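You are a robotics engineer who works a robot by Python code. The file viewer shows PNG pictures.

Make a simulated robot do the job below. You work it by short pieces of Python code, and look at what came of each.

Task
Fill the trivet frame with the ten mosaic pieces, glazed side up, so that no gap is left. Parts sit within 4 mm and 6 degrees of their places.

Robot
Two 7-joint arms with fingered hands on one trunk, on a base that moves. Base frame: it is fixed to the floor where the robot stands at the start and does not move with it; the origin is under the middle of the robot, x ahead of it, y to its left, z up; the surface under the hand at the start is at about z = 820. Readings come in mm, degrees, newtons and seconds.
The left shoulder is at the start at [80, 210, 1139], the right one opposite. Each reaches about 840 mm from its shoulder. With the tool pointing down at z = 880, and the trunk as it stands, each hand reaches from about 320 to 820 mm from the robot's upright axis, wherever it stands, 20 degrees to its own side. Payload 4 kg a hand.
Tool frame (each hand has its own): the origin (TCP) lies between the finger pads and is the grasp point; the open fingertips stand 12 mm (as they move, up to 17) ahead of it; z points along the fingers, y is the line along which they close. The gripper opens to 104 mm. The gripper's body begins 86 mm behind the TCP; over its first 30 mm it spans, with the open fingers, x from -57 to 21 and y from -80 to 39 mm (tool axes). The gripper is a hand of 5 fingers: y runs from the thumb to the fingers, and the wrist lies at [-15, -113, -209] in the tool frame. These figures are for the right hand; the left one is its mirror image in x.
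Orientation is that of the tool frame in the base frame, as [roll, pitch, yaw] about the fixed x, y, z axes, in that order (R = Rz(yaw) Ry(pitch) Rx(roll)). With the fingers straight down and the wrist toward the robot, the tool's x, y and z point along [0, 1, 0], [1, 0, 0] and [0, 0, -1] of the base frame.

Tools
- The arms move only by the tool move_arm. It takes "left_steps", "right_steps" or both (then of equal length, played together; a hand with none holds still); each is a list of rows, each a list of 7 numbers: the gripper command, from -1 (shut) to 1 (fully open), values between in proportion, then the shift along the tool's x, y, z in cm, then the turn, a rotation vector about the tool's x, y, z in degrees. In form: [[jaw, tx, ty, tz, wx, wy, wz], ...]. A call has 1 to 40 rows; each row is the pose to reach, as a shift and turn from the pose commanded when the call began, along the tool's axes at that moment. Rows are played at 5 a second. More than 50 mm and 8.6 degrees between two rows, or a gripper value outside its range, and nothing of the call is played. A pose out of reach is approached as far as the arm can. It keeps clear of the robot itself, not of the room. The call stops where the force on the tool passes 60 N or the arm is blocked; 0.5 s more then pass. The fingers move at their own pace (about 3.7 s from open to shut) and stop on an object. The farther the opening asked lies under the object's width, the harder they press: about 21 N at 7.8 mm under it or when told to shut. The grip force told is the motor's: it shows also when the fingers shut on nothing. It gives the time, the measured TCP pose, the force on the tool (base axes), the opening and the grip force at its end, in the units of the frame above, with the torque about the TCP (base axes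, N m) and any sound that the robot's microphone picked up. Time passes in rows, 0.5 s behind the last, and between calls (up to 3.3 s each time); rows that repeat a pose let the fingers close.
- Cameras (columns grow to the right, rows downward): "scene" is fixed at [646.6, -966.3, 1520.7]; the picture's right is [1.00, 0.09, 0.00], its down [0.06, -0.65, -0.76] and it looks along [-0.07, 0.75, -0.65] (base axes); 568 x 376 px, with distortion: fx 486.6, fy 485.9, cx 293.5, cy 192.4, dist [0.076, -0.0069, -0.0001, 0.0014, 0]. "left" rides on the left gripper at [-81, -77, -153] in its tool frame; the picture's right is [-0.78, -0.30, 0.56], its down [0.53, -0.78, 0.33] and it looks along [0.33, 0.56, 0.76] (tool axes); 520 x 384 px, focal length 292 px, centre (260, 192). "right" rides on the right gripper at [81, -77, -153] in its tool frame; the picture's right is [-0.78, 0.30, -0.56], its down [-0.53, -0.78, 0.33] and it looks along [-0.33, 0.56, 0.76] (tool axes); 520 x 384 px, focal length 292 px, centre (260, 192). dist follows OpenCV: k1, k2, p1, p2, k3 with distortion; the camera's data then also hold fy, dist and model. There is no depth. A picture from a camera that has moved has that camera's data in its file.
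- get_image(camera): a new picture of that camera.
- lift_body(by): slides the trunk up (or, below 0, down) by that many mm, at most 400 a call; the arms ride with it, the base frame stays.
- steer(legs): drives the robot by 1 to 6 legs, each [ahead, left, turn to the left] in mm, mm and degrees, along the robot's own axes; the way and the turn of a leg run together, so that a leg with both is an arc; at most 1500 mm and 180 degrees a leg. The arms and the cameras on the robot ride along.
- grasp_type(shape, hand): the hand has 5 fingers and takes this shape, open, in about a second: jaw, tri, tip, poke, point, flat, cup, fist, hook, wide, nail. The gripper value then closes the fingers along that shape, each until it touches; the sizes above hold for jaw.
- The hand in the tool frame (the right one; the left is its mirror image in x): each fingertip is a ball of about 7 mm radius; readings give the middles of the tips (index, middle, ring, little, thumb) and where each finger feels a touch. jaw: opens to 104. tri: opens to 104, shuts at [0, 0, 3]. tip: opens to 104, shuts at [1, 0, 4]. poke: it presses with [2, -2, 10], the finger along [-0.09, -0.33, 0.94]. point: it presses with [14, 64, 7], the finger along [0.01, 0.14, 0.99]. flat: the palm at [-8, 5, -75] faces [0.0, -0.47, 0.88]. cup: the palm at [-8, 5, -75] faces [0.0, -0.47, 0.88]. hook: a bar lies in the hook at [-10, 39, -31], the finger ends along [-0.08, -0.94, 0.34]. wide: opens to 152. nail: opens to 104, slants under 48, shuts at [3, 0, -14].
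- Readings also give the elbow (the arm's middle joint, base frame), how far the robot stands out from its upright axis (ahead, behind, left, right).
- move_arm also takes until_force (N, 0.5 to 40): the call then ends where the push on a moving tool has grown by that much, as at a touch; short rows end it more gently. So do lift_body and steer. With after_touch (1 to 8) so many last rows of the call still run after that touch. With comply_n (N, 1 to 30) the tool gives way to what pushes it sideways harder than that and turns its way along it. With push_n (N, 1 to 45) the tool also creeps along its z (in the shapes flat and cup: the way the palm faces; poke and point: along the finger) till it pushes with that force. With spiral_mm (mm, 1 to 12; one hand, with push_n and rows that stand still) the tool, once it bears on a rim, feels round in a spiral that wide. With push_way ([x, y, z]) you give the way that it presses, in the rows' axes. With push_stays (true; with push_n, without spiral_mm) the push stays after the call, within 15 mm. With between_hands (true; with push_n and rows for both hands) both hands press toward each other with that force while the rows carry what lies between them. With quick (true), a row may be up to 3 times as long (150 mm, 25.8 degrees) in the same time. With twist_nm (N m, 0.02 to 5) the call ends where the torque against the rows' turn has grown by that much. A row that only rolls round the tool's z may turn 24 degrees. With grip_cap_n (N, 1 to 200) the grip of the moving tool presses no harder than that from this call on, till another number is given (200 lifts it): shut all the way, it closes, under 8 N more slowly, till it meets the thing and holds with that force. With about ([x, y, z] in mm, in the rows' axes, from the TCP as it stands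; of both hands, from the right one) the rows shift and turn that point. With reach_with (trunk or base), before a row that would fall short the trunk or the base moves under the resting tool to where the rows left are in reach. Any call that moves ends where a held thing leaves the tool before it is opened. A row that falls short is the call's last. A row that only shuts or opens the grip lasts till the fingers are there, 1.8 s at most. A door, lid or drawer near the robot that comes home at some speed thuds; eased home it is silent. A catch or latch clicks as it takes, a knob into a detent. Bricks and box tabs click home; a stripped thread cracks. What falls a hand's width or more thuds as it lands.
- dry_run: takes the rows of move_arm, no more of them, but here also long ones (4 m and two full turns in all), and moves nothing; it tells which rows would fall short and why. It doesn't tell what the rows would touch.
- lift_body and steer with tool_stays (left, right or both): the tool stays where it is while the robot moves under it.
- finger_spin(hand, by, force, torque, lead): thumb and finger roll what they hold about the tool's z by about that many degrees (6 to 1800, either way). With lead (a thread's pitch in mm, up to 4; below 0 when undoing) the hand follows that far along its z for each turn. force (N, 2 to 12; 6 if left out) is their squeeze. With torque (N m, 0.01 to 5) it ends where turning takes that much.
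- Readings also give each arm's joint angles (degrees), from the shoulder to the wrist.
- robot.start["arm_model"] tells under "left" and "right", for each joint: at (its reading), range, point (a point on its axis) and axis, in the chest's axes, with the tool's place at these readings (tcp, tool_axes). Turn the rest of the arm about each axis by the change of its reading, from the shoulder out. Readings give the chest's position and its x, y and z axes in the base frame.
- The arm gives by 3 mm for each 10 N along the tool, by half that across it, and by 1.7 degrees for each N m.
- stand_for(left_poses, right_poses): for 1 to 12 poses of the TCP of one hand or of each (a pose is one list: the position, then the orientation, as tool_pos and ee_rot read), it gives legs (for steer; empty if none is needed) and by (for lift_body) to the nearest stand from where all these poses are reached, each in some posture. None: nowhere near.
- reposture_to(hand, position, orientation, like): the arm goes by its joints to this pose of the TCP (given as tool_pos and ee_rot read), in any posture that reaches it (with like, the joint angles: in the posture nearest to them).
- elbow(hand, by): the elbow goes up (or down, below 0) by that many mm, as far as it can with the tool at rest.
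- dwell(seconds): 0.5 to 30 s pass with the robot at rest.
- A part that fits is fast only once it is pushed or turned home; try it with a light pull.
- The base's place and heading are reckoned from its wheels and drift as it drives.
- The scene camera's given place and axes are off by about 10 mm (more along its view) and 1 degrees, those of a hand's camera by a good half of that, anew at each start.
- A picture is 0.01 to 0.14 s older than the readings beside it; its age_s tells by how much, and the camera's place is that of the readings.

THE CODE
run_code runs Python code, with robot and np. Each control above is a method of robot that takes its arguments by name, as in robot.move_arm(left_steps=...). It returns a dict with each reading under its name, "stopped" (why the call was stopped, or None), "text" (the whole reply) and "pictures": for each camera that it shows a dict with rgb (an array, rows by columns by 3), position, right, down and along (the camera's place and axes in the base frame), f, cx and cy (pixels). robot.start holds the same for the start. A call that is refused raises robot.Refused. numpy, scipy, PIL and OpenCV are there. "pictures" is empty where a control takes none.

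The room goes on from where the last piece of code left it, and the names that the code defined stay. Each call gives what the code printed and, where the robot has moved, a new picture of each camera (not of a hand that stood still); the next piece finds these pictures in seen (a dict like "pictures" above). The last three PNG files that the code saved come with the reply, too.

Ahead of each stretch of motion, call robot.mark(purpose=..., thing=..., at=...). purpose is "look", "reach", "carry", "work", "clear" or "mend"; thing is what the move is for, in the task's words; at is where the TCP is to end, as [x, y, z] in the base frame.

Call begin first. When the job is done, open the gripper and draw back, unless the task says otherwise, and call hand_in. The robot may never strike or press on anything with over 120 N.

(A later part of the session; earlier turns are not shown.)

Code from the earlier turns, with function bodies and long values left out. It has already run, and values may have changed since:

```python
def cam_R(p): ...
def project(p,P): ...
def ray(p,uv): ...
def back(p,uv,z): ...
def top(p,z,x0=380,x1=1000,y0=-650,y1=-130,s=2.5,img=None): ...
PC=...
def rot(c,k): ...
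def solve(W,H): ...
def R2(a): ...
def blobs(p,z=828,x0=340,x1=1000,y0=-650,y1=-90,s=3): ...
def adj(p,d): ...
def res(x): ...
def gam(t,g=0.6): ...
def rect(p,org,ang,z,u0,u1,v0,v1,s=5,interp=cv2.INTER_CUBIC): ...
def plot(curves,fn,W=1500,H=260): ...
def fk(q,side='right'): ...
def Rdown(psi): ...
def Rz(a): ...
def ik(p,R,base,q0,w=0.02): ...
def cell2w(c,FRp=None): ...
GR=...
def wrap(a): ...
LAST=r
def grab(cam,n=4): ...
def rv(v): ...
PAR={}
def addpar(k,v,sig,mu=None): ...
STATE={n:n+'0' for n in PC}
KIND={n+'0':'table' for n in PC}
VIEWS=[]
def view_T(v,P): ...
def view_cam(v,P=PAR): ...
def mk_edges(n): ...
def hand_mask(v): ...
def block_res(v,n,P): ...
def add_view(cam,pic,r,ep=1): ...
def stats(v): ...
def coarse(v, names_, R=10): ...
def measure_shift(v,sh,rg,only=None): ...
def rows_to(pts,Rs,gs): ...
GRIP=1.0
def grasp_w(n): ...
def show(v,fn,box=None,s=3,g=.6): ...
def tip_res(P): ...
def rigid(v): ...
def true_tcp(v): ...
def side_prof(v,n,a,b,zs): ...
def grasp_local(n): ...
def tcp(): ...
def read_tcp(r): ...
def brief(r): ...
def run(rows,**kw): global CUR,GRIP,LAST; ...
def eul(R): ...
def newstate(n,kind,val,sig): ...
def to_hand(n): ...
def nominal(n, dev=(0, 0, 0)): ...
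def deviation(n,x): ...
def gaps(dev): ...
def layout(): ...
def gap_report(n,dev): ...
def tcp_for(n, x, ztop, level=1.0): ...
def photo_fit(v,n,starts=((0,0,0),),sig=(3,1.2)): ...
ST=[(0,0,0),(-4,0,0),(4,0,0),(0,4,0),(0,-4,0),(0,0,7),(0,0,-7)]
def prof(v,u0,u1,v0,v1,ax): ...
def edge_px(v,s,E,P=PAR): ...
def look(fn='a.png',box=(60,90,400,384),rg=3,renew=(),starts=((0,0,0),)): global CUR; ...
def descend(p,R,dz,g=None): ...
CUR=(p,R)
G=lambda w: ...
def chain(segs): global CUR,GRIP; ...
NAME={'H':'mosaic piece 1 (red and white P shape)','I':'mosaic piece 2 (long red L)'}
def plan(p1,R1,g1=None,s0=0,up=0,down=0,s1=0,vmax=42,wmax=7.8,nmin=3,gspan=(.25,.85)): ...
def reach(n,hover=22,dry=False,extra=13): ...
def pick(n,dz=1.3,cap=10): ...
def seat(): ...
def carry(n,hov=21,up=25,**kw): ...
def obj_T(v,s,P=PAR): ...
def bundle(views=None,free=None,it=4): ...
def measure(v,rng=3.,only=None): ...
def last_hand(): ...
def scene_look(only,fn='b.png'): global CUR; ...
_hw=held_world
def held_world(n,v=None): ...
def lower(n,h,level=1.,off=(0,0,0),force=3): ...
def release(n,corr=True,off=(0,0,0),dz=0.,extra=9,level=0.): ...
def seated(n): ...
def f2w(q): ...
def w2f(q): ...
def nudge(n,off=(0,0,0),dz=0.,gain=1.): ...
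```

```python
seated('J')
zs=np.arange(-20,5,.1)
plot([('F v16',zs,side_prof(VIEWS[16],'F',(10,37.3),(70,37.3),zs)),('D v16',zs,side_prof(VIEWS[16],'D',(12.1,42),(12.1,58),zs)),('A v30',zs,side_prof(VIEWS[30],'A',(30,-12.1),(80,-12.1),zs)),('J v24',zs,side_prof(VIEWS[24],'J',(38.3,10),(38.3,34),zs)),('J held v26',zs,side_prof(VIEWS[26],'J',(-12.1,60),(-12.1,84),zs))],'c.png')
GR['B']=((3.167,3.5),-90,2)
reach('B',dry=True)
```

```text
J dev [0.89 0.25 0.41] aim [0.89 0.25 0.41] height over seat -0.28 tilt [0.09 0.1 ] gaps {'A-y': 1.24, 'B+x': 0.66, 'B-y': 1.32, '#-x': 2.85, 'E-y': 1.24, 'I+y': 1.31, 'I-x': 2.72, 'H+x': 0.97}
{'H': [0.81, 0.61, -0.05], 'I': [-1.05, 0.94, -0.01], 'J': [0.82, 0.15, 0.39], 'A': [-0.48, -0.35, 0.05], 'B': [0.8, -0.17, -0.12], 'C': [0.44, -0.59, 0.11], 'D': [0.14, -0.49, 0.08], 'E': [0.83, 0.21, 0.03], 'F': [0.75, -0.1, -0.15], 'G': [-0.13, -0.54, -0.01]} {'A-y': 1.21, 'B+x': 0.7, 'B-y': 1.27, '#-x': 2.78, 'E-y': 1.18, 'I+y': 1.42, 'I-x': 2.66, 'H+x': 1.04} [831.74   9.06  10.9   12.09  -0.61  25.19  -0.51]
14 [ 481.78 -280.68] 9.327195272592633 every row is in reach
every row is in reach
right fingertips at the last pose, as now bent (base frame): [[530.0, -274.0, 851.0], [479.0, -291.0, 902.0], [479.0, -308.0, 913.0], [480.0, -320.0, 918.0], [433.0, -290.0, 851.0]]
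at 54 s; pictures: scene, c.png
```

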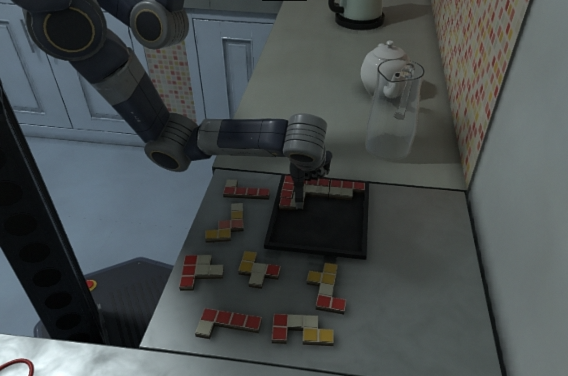

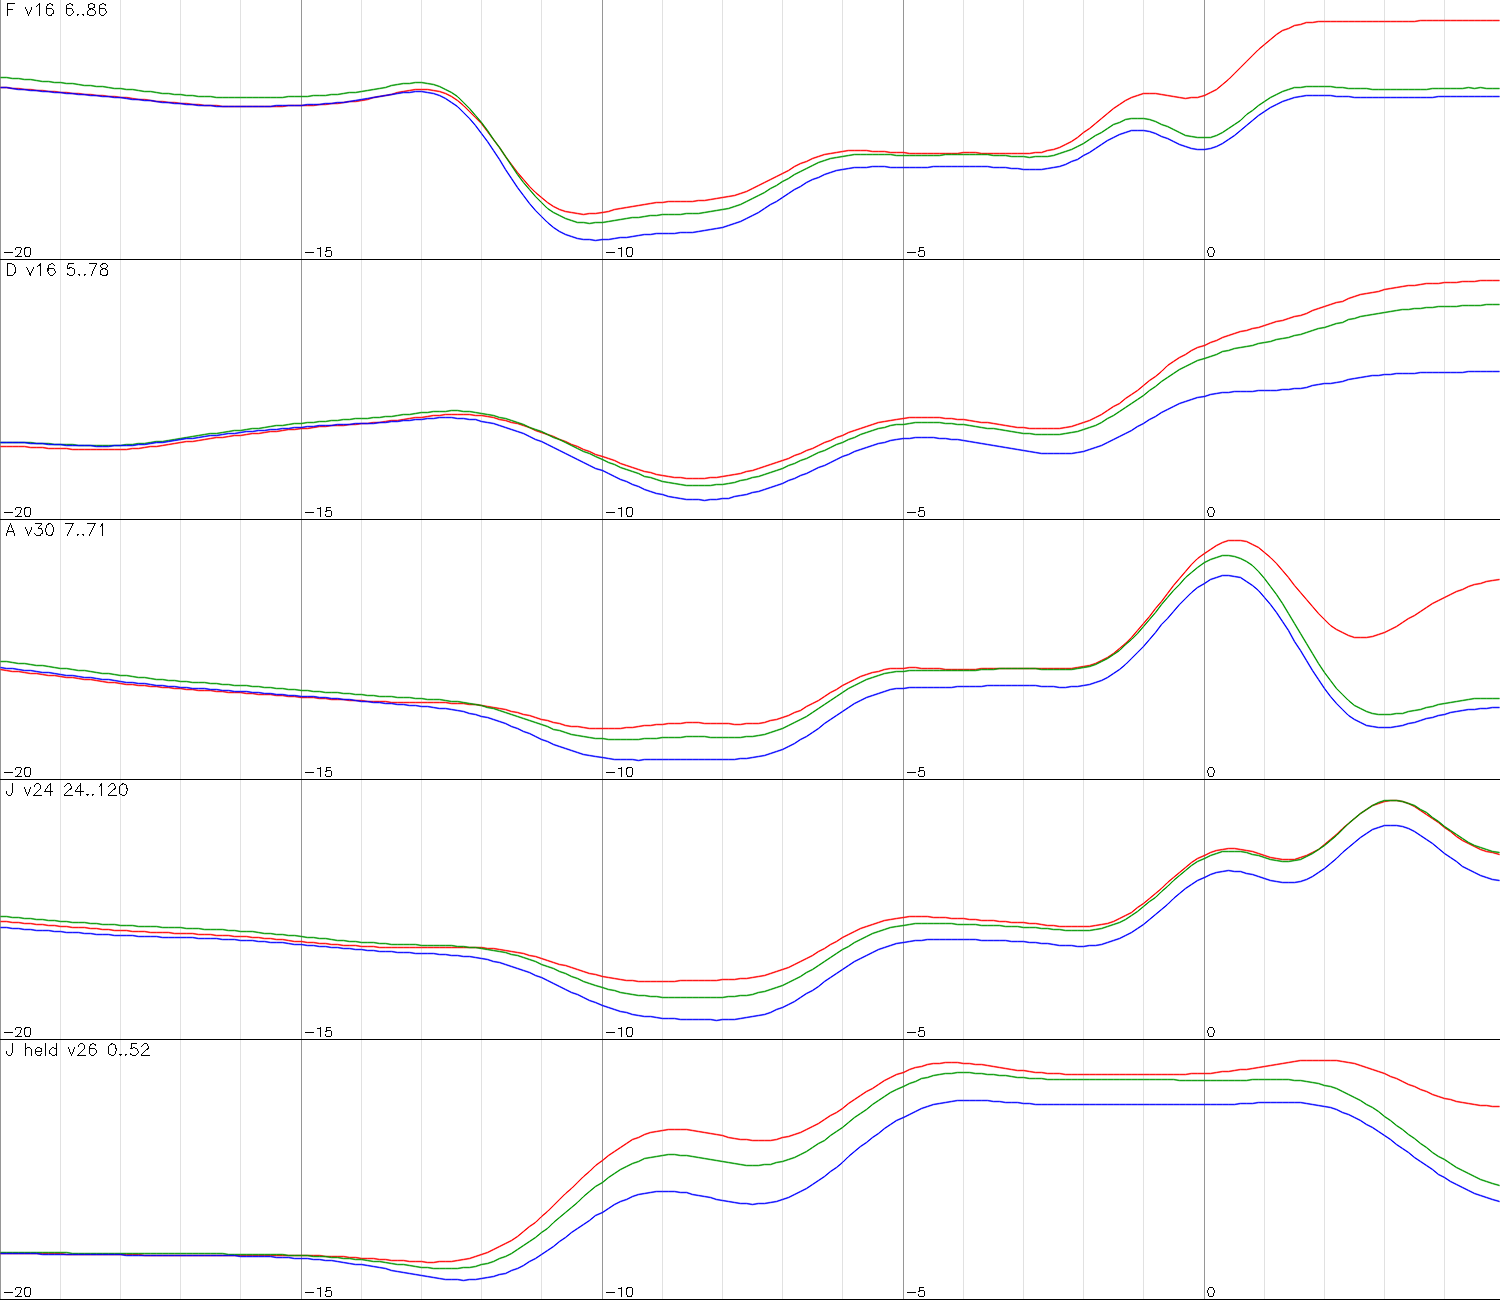

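```python
reach('B')
```

```text
14 [ 481.78 -280.68] 9.327195272592633 every row is in reach
t 56.9 stop: None pos [482.5, -281.8, 854.9] rot [179.9, 0.2, 99.7] F [0.1, 0.6, 0.5] w 64.6 grip 0.1 tips [0.0, 38.0, 4.0] [0.2, -39.7, 2.5] elb [75.0, -352.2, 1019.9] q [5.6, -38.7, 24.6, 131.6, 17.3, -58.2, -3.9]
v34 {'A': (36, 0.11), 'B': (29, 0.1), 'C': (9, 0.07), 'H': (10, 0.11), 'I': (36, 0.14), 'J': (30, 0.05), 'FR': (31, 0.04)} d [-0.56 -0.34 -0.45 -0.04 -0.01 -0.  ]
   tcp [ 481.98 -282.06  853.96] [-0.19 -0.08  9.68] vs expected [ 0.2  -1.38 -1.08] [-0.19 -0.08  0.35]
(array([ 481.85, -280.58]), np.float64(9.354044604993419), 2)
at 57 s; pictures: scene, right, a.png
```

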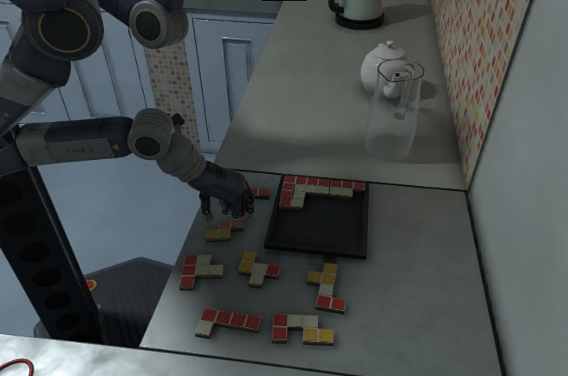

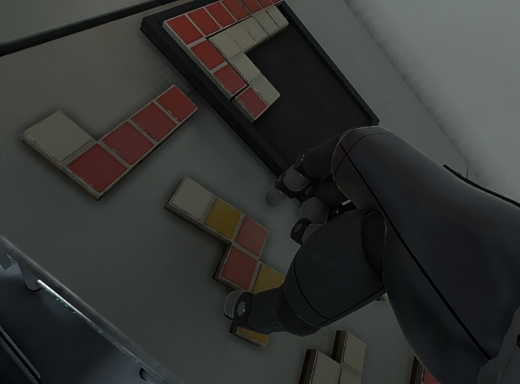

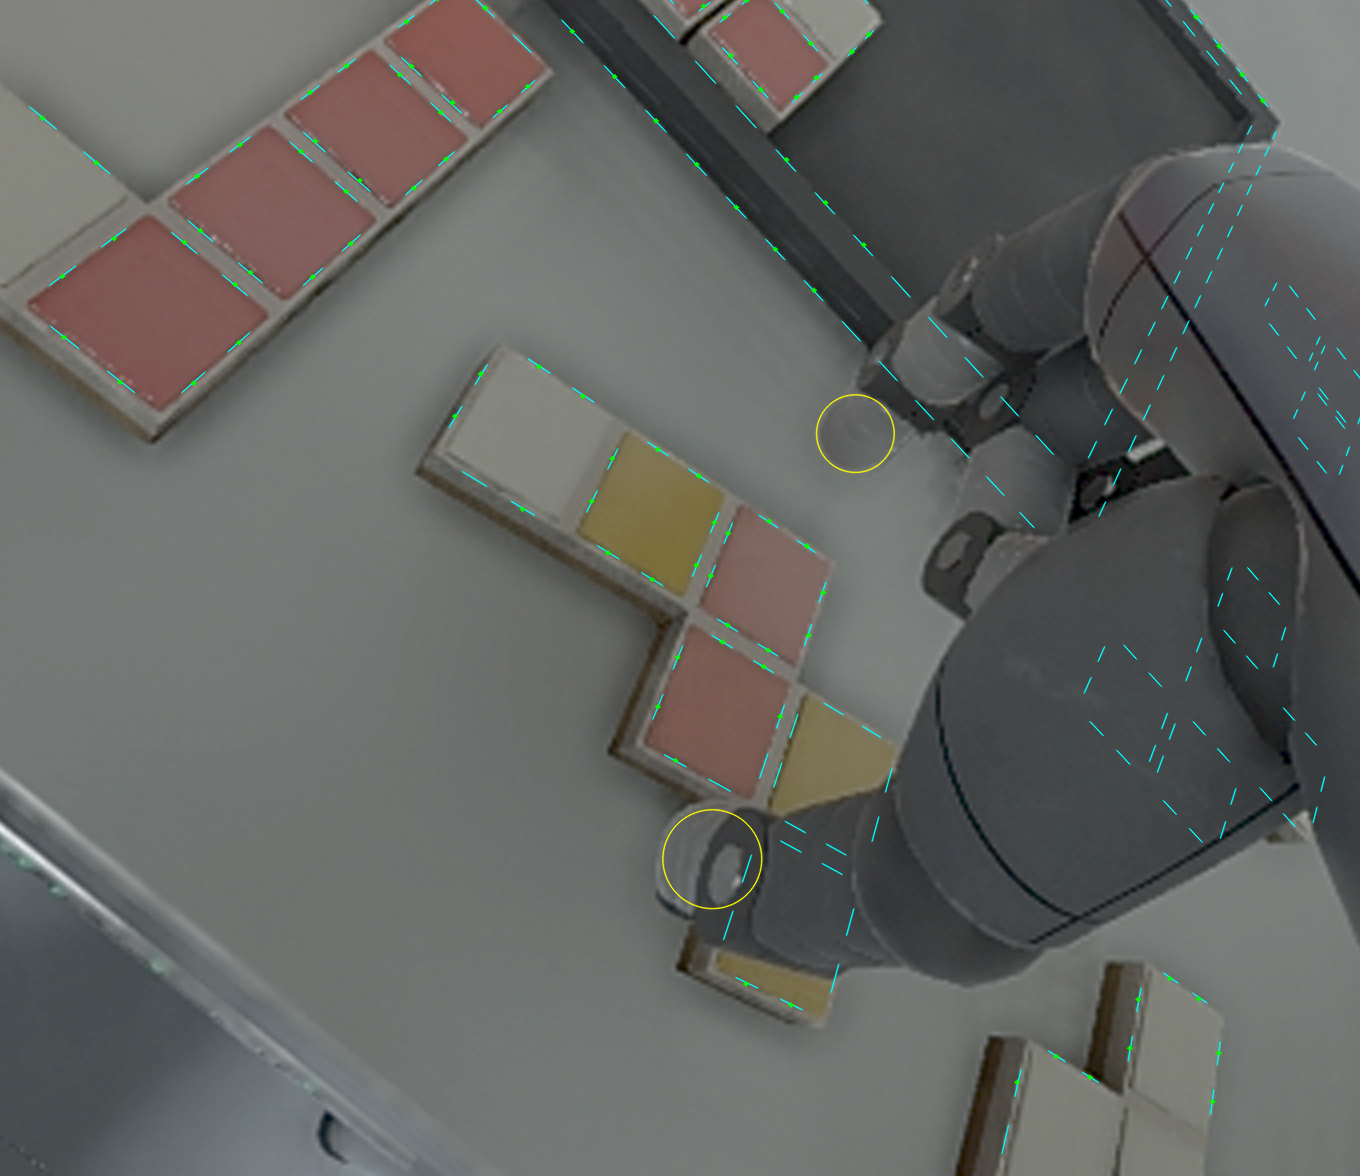

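```python
def holding(n):
    t=LAST.get('right_touch') or [None]*5; w=GR[n][2]*25.2-1
    return t[0] is not None and t[4] is not None and w-9<LAST['right_width']<w+1 and LAST['right_grip_force']>7
def carry(n,hov=21,up=25,off=(0,0,0),level=0,**kw):
    L=layout(); p,R=tcp_for(n,nominal(n,L[n]+np.array(off)),seat()+hov,level)
    rows=plan(p,R,s0=22,up=up,down=20,**kw); d=robot.dry_run(right_steps=rows); print(len(rows),p,eul(R),d['text'].split('\n')[0])
    if not d['text'].startswith('every row'): print(d['text']); return
    robot.mark(purpose='carry',thing=NAME[n],at=(p-[0,0,hov-4]).round(1).tolist()); run(rows); look(starts=ST[:3]); scene_look([n]); return held_world(n)
pick('B',dz=0.8)
if holding('B'): x=carry('B',off=(1.5,-1.5,0))
```

```text
t 59.6 stop: None pos [481.8, -279.4, 832.8] rot [179.9, 0.1, 99.2] F [-0.3, 0.0, -0.6] w 42.8 grip 10.1 tips [0.5, 27.2, 3.9] [0.0, -32.3, 3.3] elb [71.5, -353.5, 1016.7] q [6.2, -39.0, 21.8, 127.9, 15.1, -53.8, -2.9]
    right_touch [[-0.3, 22.4, 4.1], None, None, None, [0.1, -26.0, 3.5]]
   expected [-38.57 -29.38  -0.    -0.8   -0.    -0.  ]
v35 {'A': (36, 0.1), 'C': (9, 0.11), 'H': (3, 0.08), 'I': (19, 0.06), 'J': (25, 0.08), 'FR': (32, 0.02), 'B': (24, 0.05)} d [ 0.51  0.11 -0.01 -0.11  0.02 -0.01]
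   tcp [ 482.53 -279.73  832.06] [-0.17 -0.07  9.18] vs expected [-0.11  0.72 -0.56] [-0.17 -0.07 -0.17]
   B1 hand [-39.37 -29.91   0.36  -0.07  -0.47  -0.49] sd [0.24 0.26 0.33 0.6  0.43 0.5 ]
17 [ 668.65 -241.38  861.87] [  0.     0.   -94.66] every row is in reach
t 63.4 stop: None pos [670.0, -242.0, 864.3] rot [180.0, 0.0, -4.2] F [0.3, 0.5, -1.5] w 43.1 grip 10.3 tips [0.5, 27.2, 3.9] [0.0, -32.3, 3.3] elb [388.9, -207.1, 976.7] q [2.1, 32.3, 11.8, 73.9, -44.8, -114.5, 97.0]
    right_touch [[0.0, 23.4, 4.4], None, None, None, [0.0, -26.9, 3.1]]
v36 {'E': (37, 0.11), 'F': (18, 0.09), 'G': (33, 0.08), 'H': (16, 0.07), 'I': (3, 0.35), 'J': (9, 0.05), 'FR': (36, 0.03), 'B': (19, 0.09)} d [ 0.05 -0.37  0.13 -0.04  0.03 -0.02]
   tcp [ 669.8  -242.61  863.58] [  0.04  -0.03 -94.27] vs expected [ 1.15 -1.23  1.71] [ 0.04 -0.03  0.39]
   B2 hand [-39.71 -30.42   0.06  -0.24   0.13  -0.32] sd [0.23 0.27 0.39 0.61 0.67 0.63]
v37 scene {'B': (11, 0.08)}
   B2 [-39.71 -30.4    0.28  -0.17   0.63  -0.14] sd [0.23 0.26 0.22 0.6  0.43 0.56]
   B dev [ 2.93 -2.49  0.15] aim [ 0.79 -0.06 -0.15] height over seat 23.01 tilt [-0.17 -0.67] gaps {'F+x': -1.2, 'F+y': 3.45, 'C-y': -0.74, 'E+y': 3.81, 'D-y': -0.99, 'G-x': 4.16, 'E+x': -1.02, 'J-x': 2.93, 'G-y': -1.03, 'J+y': 4.11}
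at 63 s; pictures: scene, right, a.png, b.png
```

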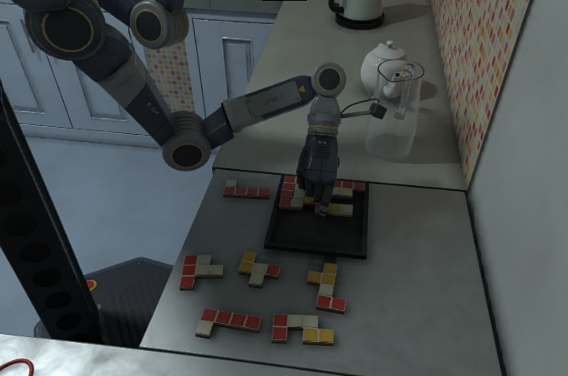

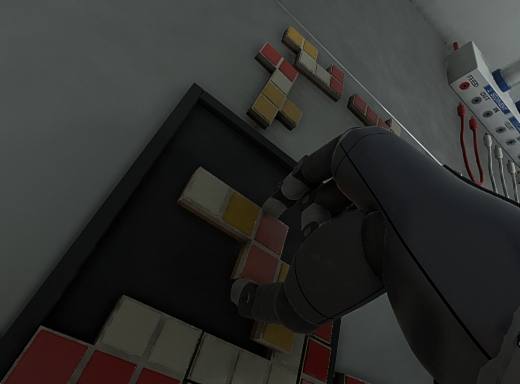

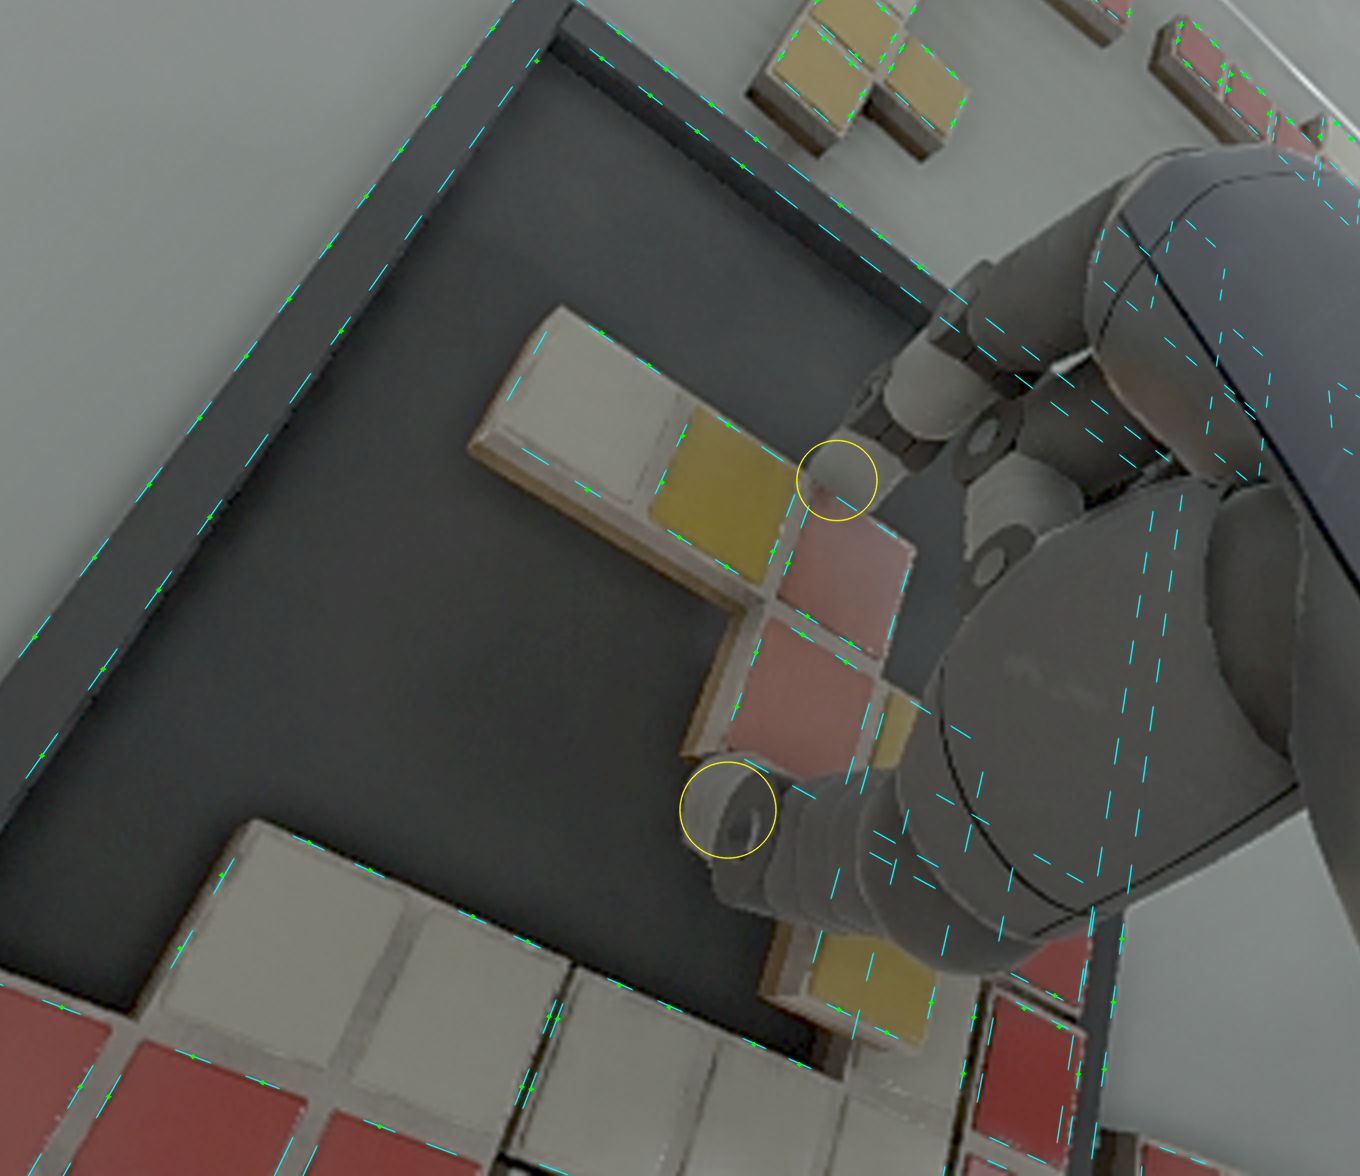

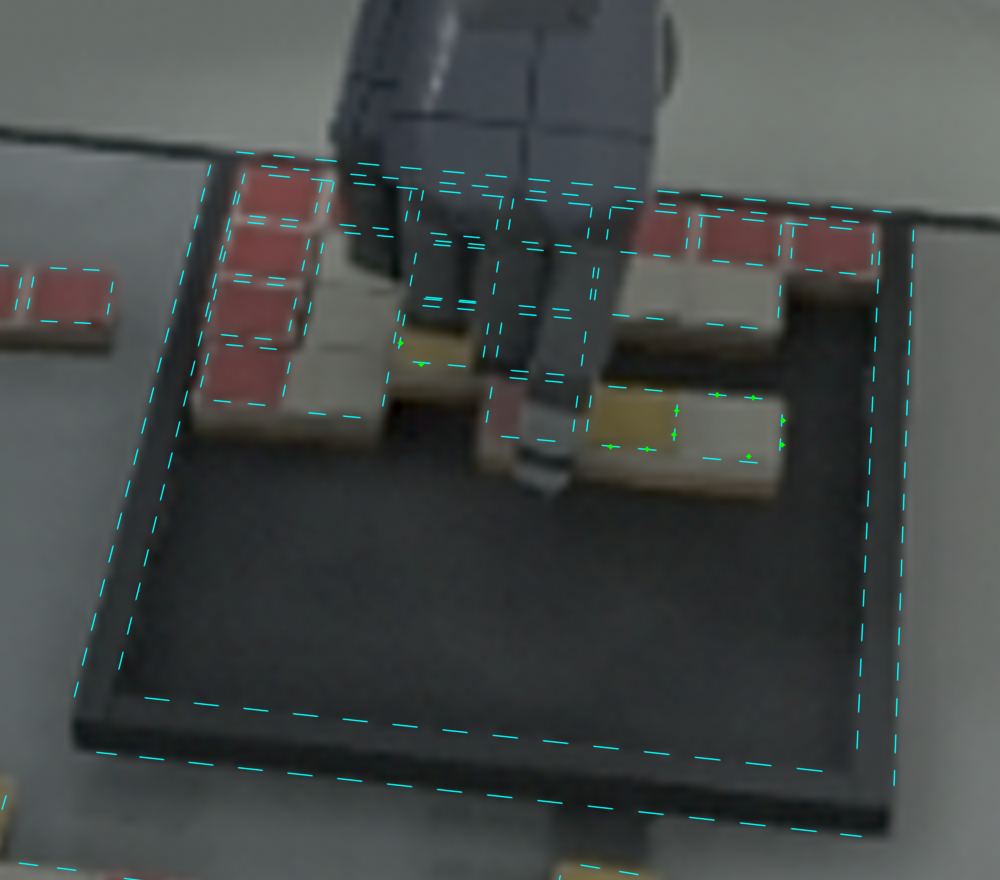

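```python
def way(n,pts,level=0.,force=4,moved=(),**kw):
    PR=[tcp_for(n,nominal(n,q[:3]),seat()+q[3],level) for q in pts]
    run(rows_to([a for a,b in PR],[b for a,b in PR],[GRIP]*len(PR)),**({'until_force':force} if force else {}),**kw)
    for m in moved: newstate(m,'in',PAR[STATE[m]],[3,3,2])
    look(); scene_look([n,*moved])
    for m in moved: held_world(m)
    return held_world(n)
_pf=photo_fit
def photo_fit(v,n,*a,**k):
    if KIND[v['st'][n]]=='in': return 0
    return _pf(v,n,*a,**k)
x=way('B',[(2.6,-2,0,20),(2.3,-1.6,0,14),(2.2,-1.5,0,7.5),(1.7,-1,0,3.2),(.3,-.3,0,1.6),(-.9,.1,0,1.1),(-1.4,.2,0,.9)],moved=['J'])
```

```text
t 65.1 stop: None pos [664.8, -238.3, 840.4] rot [-180.0, 0.0, -4.7] F [0.6, -0.4, 1.8] w 43.2 grip 10.0 tips [0.5, 27.2, 3.9] [0.0, -32.3, 3.3] elb [378.8, -205.9, 969.2] q [1.1, 30.8, 12.4, 71.4, -43.6, -112.1, 100.7]
    right_touch [[0.4, 22.7, 3.6], None, None, None, [-0.2, -27.1, 3.0]]
v38 {'E': (39, 0.07), 'F': (20, 0.08), 'G': (29, 0.08), 'H': (17, 0.05), 'I': (4, 0.19), 'FR': (43, 0.03), 'B': (22, 0.05), 'J': (7, 0.03)} d [ 0.44  0.21  0.33 -0.04 -0.    0.01]
   tcp [ 666.22 -238.37  840.29] [  0.09  -0.01 -94.73] vs expected [ 0.56  1.25 -1.16] [ 0.09 -0.01 -0.3 ]
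   B3 hand [-39.67 -30.39   0.25   0.45  -0.64  -0.36] sd [0.23 0.26 0.34 0.6  0.51 0.53]
   J6 in [ 663.32 -224.43   85.78] sd [0.4  0.33 0.24]
v39 scene {'B': (8, 0.11), 'J': (7, 0.05)}
   B3 [-39.68 -30.39   0.45   0.48  -0.42  -0.51] sd [0.23 0.26 0.24 0.59 0.37 0.52]
   J6 [ 663.4  -224.42   85.8 ] sd [0.31 0.33 0.23]
   J dev [ 0.33  0.56 -0.05] aim [ 0.33  0.56 -0.05] height over seat -0.0 tilt [0. 0.] gaps {'A-y': 1.64, 'B+x': 1.19, 'B-y': 1.55, '#-x': 2.18, 'E-y': 1.29, 'I+y': 1.58, 'I-x': 2.48, 'H+x': 1.59}
   B dev [-0.76  1.54 -0.13] aim [ 0.38 -0.04 -0.23] height over seat 0.07 tilt [-0.52  0.32] gaps {'F+x': 2.52, 'F+y': -0.37, 'C-y': 3.03, 'E+y': -0.1, 'D-y': 2.95, 'G-x': 0.45, 'E+x': 2.47, 'J-x': 0.07, 'G-y': 3.09, 'J+y': 0.04}
at 65 s; pictures: scene, right, a.png, b.png
```

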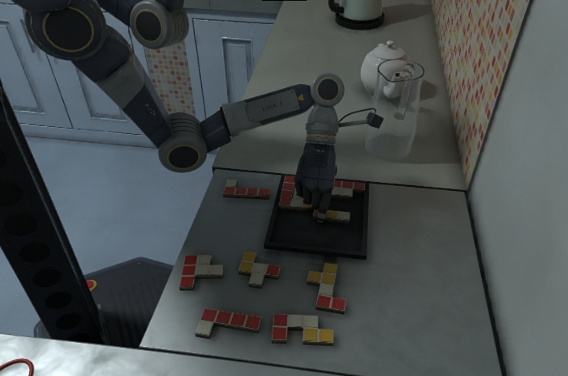

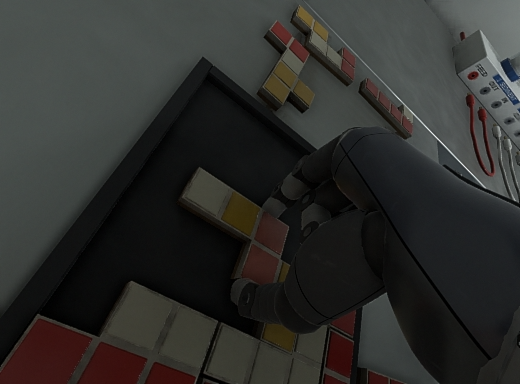

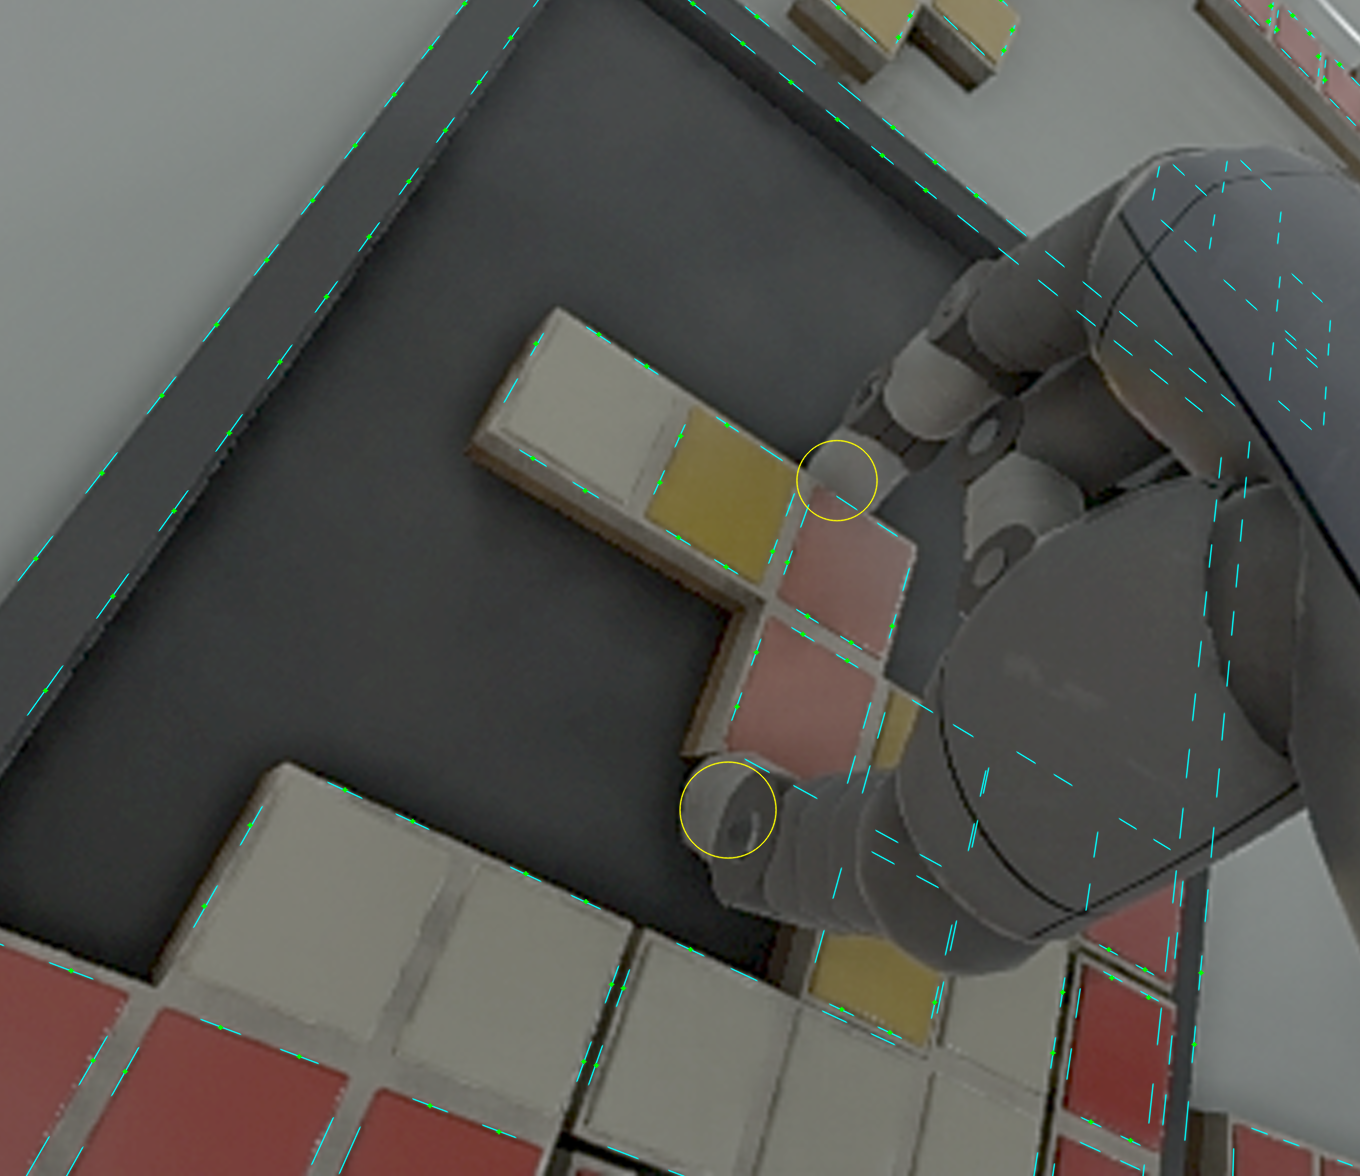

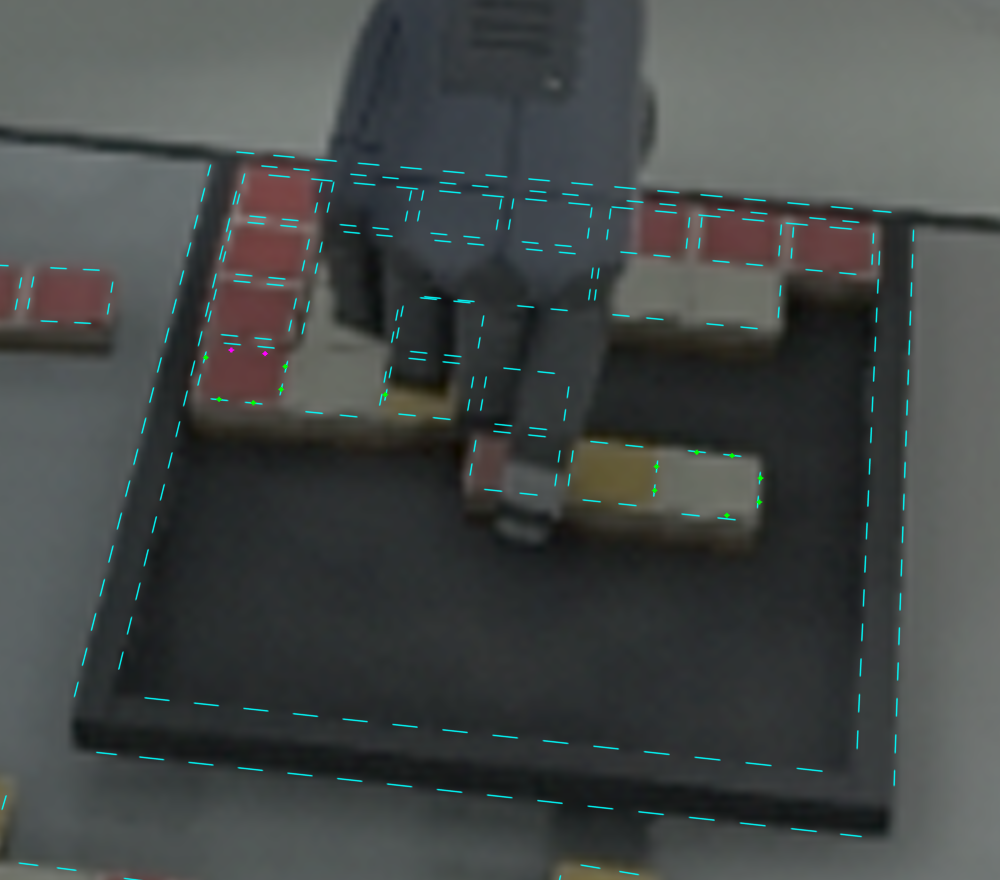

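```python
x=way('B',[(-1.3,-.3,0,.5)],moved=['J'],force=None)
```

```text
t 65.7 stop: None pos [666.0, -238.6, 841.7] rot [-180.0, 0.1, -4.7] F [0.9, -0.1, 0.6] w 43.3 grip 10.4 tips [0.5, 27.2, 3.9] [0.0, -32.3, 3.3] elb [375.8, -205.3, 972.3] q [1.2, 30.6, 12.4, 71.7, -43.6, -112.2, 100.4]
    right_touch [[-0.2, 23.4, 4.4], None, None, None, [0.0, -27.3, 2.6]]
v40 {'E': (40, 0.07), 'F': (21, 0.07), 'G': (28, 0.1), 'H': (16, 0.04), 'I': (3, 0.23), 'FR': (45, 0.03), 'B': (22, 0.05), 'J': (7, 0.04)} d [-0.64 -0.3  -0.34  0.01 -0.02  0.  ]
   tcp [ 665.56 -239.46  840.36] [ -0.04  -0.   -94.7 ] vs expected [ 0.    0.71 -0.34] [-0.04 -0.   -0.11]
   B4 hand [-39.86 -30.38   0.15   0.37  -0.44  -0.3 ] sd [0.23 0.26 0.34 0.6  0.51 0.53]
   J7 in [ 662.76 -224.67   85.66] sd [0.39 0.32 0.24]
v41 scene {'B': (7, 0.03), 'J': (6, 0.09)}
   B4 [-39.88 -30.37   0.28   0.41  -0.28  -0.34] sd [0.22 0.26 0.24 0.59 0.38 0.52]
   J7 [ 662.84 -224.66   85.69] sd [0.31 0.32 0.23]
   J dev [-0.19  0.37 -0.18] aim [-0.19  0.37 -0.18] height over seat -0.0 tilt [0. 0.] gaps {'A-y': 1.54, 'B+x': 1.56, 'B-y': 1.49, '#-x': 1.59, 'E-y': 1.12, 'I+y': 1.69, 'I-x': 1.93, 'H+x': 2.05}
   B dev [-1.46  0.52 -0.29] aim [ 0.17 -0.14 -0.14] height over seat 0.09 tilt [-0.34  0.32] gaps {'F+x': 3.21, 'F+y': 0.66, 'C-y': 1.87, 'E+y': 0.74, 'D-y': 1.87, 'G-x': -0.28, 'E+x': 3.0, 'J-x': -0.05, 'G-y': 2.17, 'J+y': 0.73}
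at 66 s; pictures: scene, a.png, b.png
```

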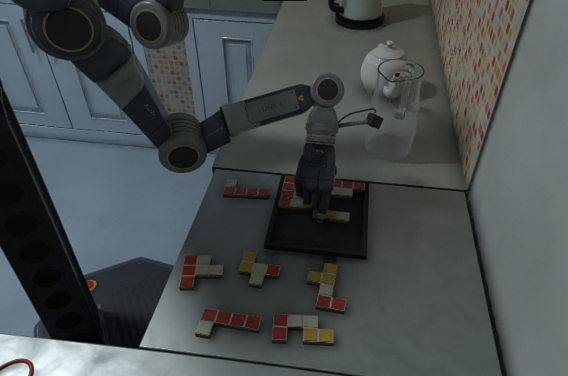

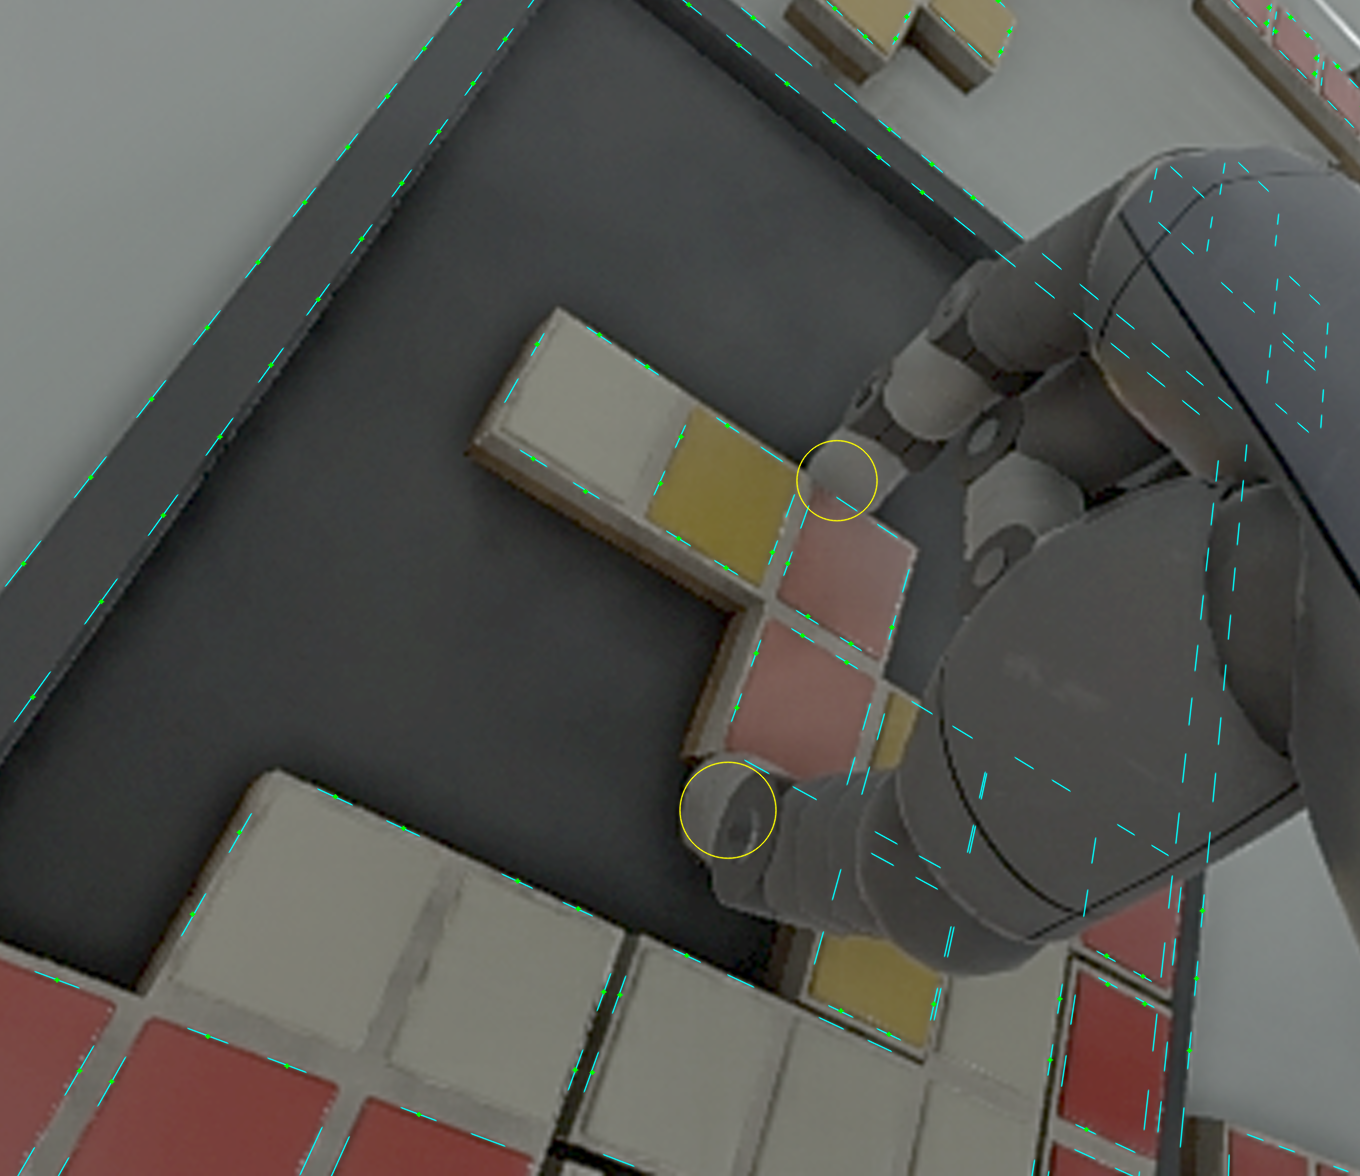

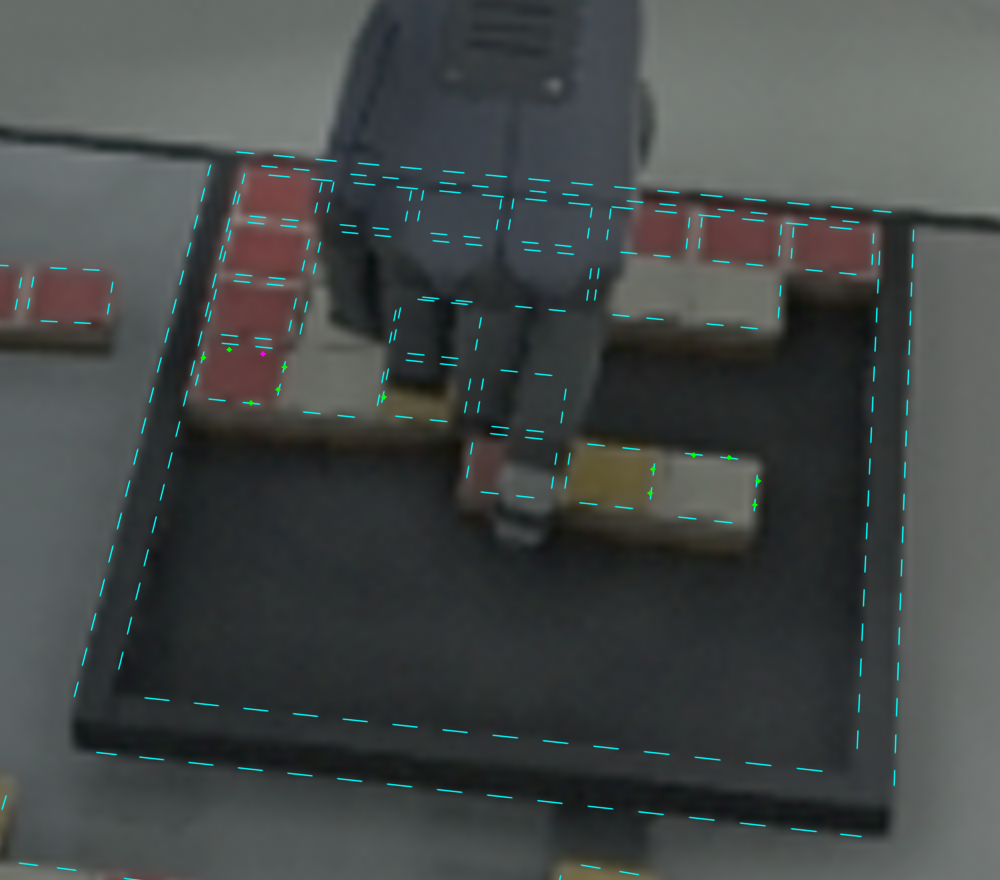

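```python
def letgo(n,shift=(0,0,0),extra=9,moved=()):
    x=_hw(n,last_hand()); p,R=CUR; p=p+np.r_[R2(PAR[STATE['FR']][2])@shift[:2],shift[2]]; g=G(GR[n][2]*25.2-1+extra)
    rows=rows_to([p,p],[R,R],[GRIP,g]) if any(shift) else [[g,0,0,0,0,0,0]]
    robot.mark(purpose='clear',thing=NAME[n],at=p.round(1).tolist()); run(rows)
    for m in moved: newstate(m,'in',PAR[STATE[m]],[3,3,2])
    newstate(n,'free',[*x,seat(),0,0],[5,5,5,6,8,8]); look(starts=ST[:1]); scene_look([n,*moved]); return held_world(n)
x=letgo('B',shift=(0,-.7,0),extra=8)
```

```text
B dev [-1.46  0.52 -0.29] aim [ 0.17 -0.14 -0.14] height over seat 0.09 tilt [-0.34  0.32] gaps {'F+x': 3.21, 'F+y': 0.66, 'C-y': 1.87, 'E+y': 0.74, 'D-y': 1.87, 'G-x': -0.28, 'E+x': 3.0, 'J-x': -0.05, 'G-y': 2.17, 'J+y': 0.73}
t 67.4 stop: None pos [664.7, -241.2, 840.8] rot [-180.0, 0.1, -4.7] F [0.4, 1.1, -0.1] w 60.3 grip 0.1 tips [-0.4, 38.7, 3.9] [0.1, -36.8, 2.9] elb [378.5, -209.0, 972.7] q [1.2, 30.5, 12.5, 71.9, -43.6, -112.2, 100.4]
v42 {'E': (40, 0.07), 'F': (22, 0.08), 'G': (29, 0.07), 'H': (16, 0.04), 'I': (3, 0.14), 'J': (10, 0.05), 'FR': (44, 0.02), 'B': (25, 0.05)} d [ 0.14  0.66 -0.27 -0.03 -0.01  0.01]
   tcp [ 664.82 -240.4   839.92] [ -0.04  -0.04 -94.75] vs expected [-0.69 -0.25 -0.44] [ 0.   -0.03 -0.05]
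   B5 free [ 638.41 -197.39  -94.49  840.88   -0.27    0.39] sd [0.27 0.22 0.31 0.62 0.41 0.53]
v43 scene {}
   B5 [ 638.41 -197.39  -94.49  840.88   -0.27    0.39] sd [0.27 0.22 0.31 0.62 0.41 0.53]
   B dev [-1.62  0.33 -0.36] aim [-1.62  0.33 -0.36] height over seat 0.11 tilt [-0.3   0.37] gaps {'F+x': 3.31, 'F+y': 1.09, 'C-y': 1.45, 'E+y': 1.1, 'D-y': 1.23, 'G-x': 0.49, 'E+x': 3.06, 'J-x': -0.15, 'G-y': 1.62, 'J+y': 0.85}
at 67 s; pictures: scene, right, a.png, b.png
```

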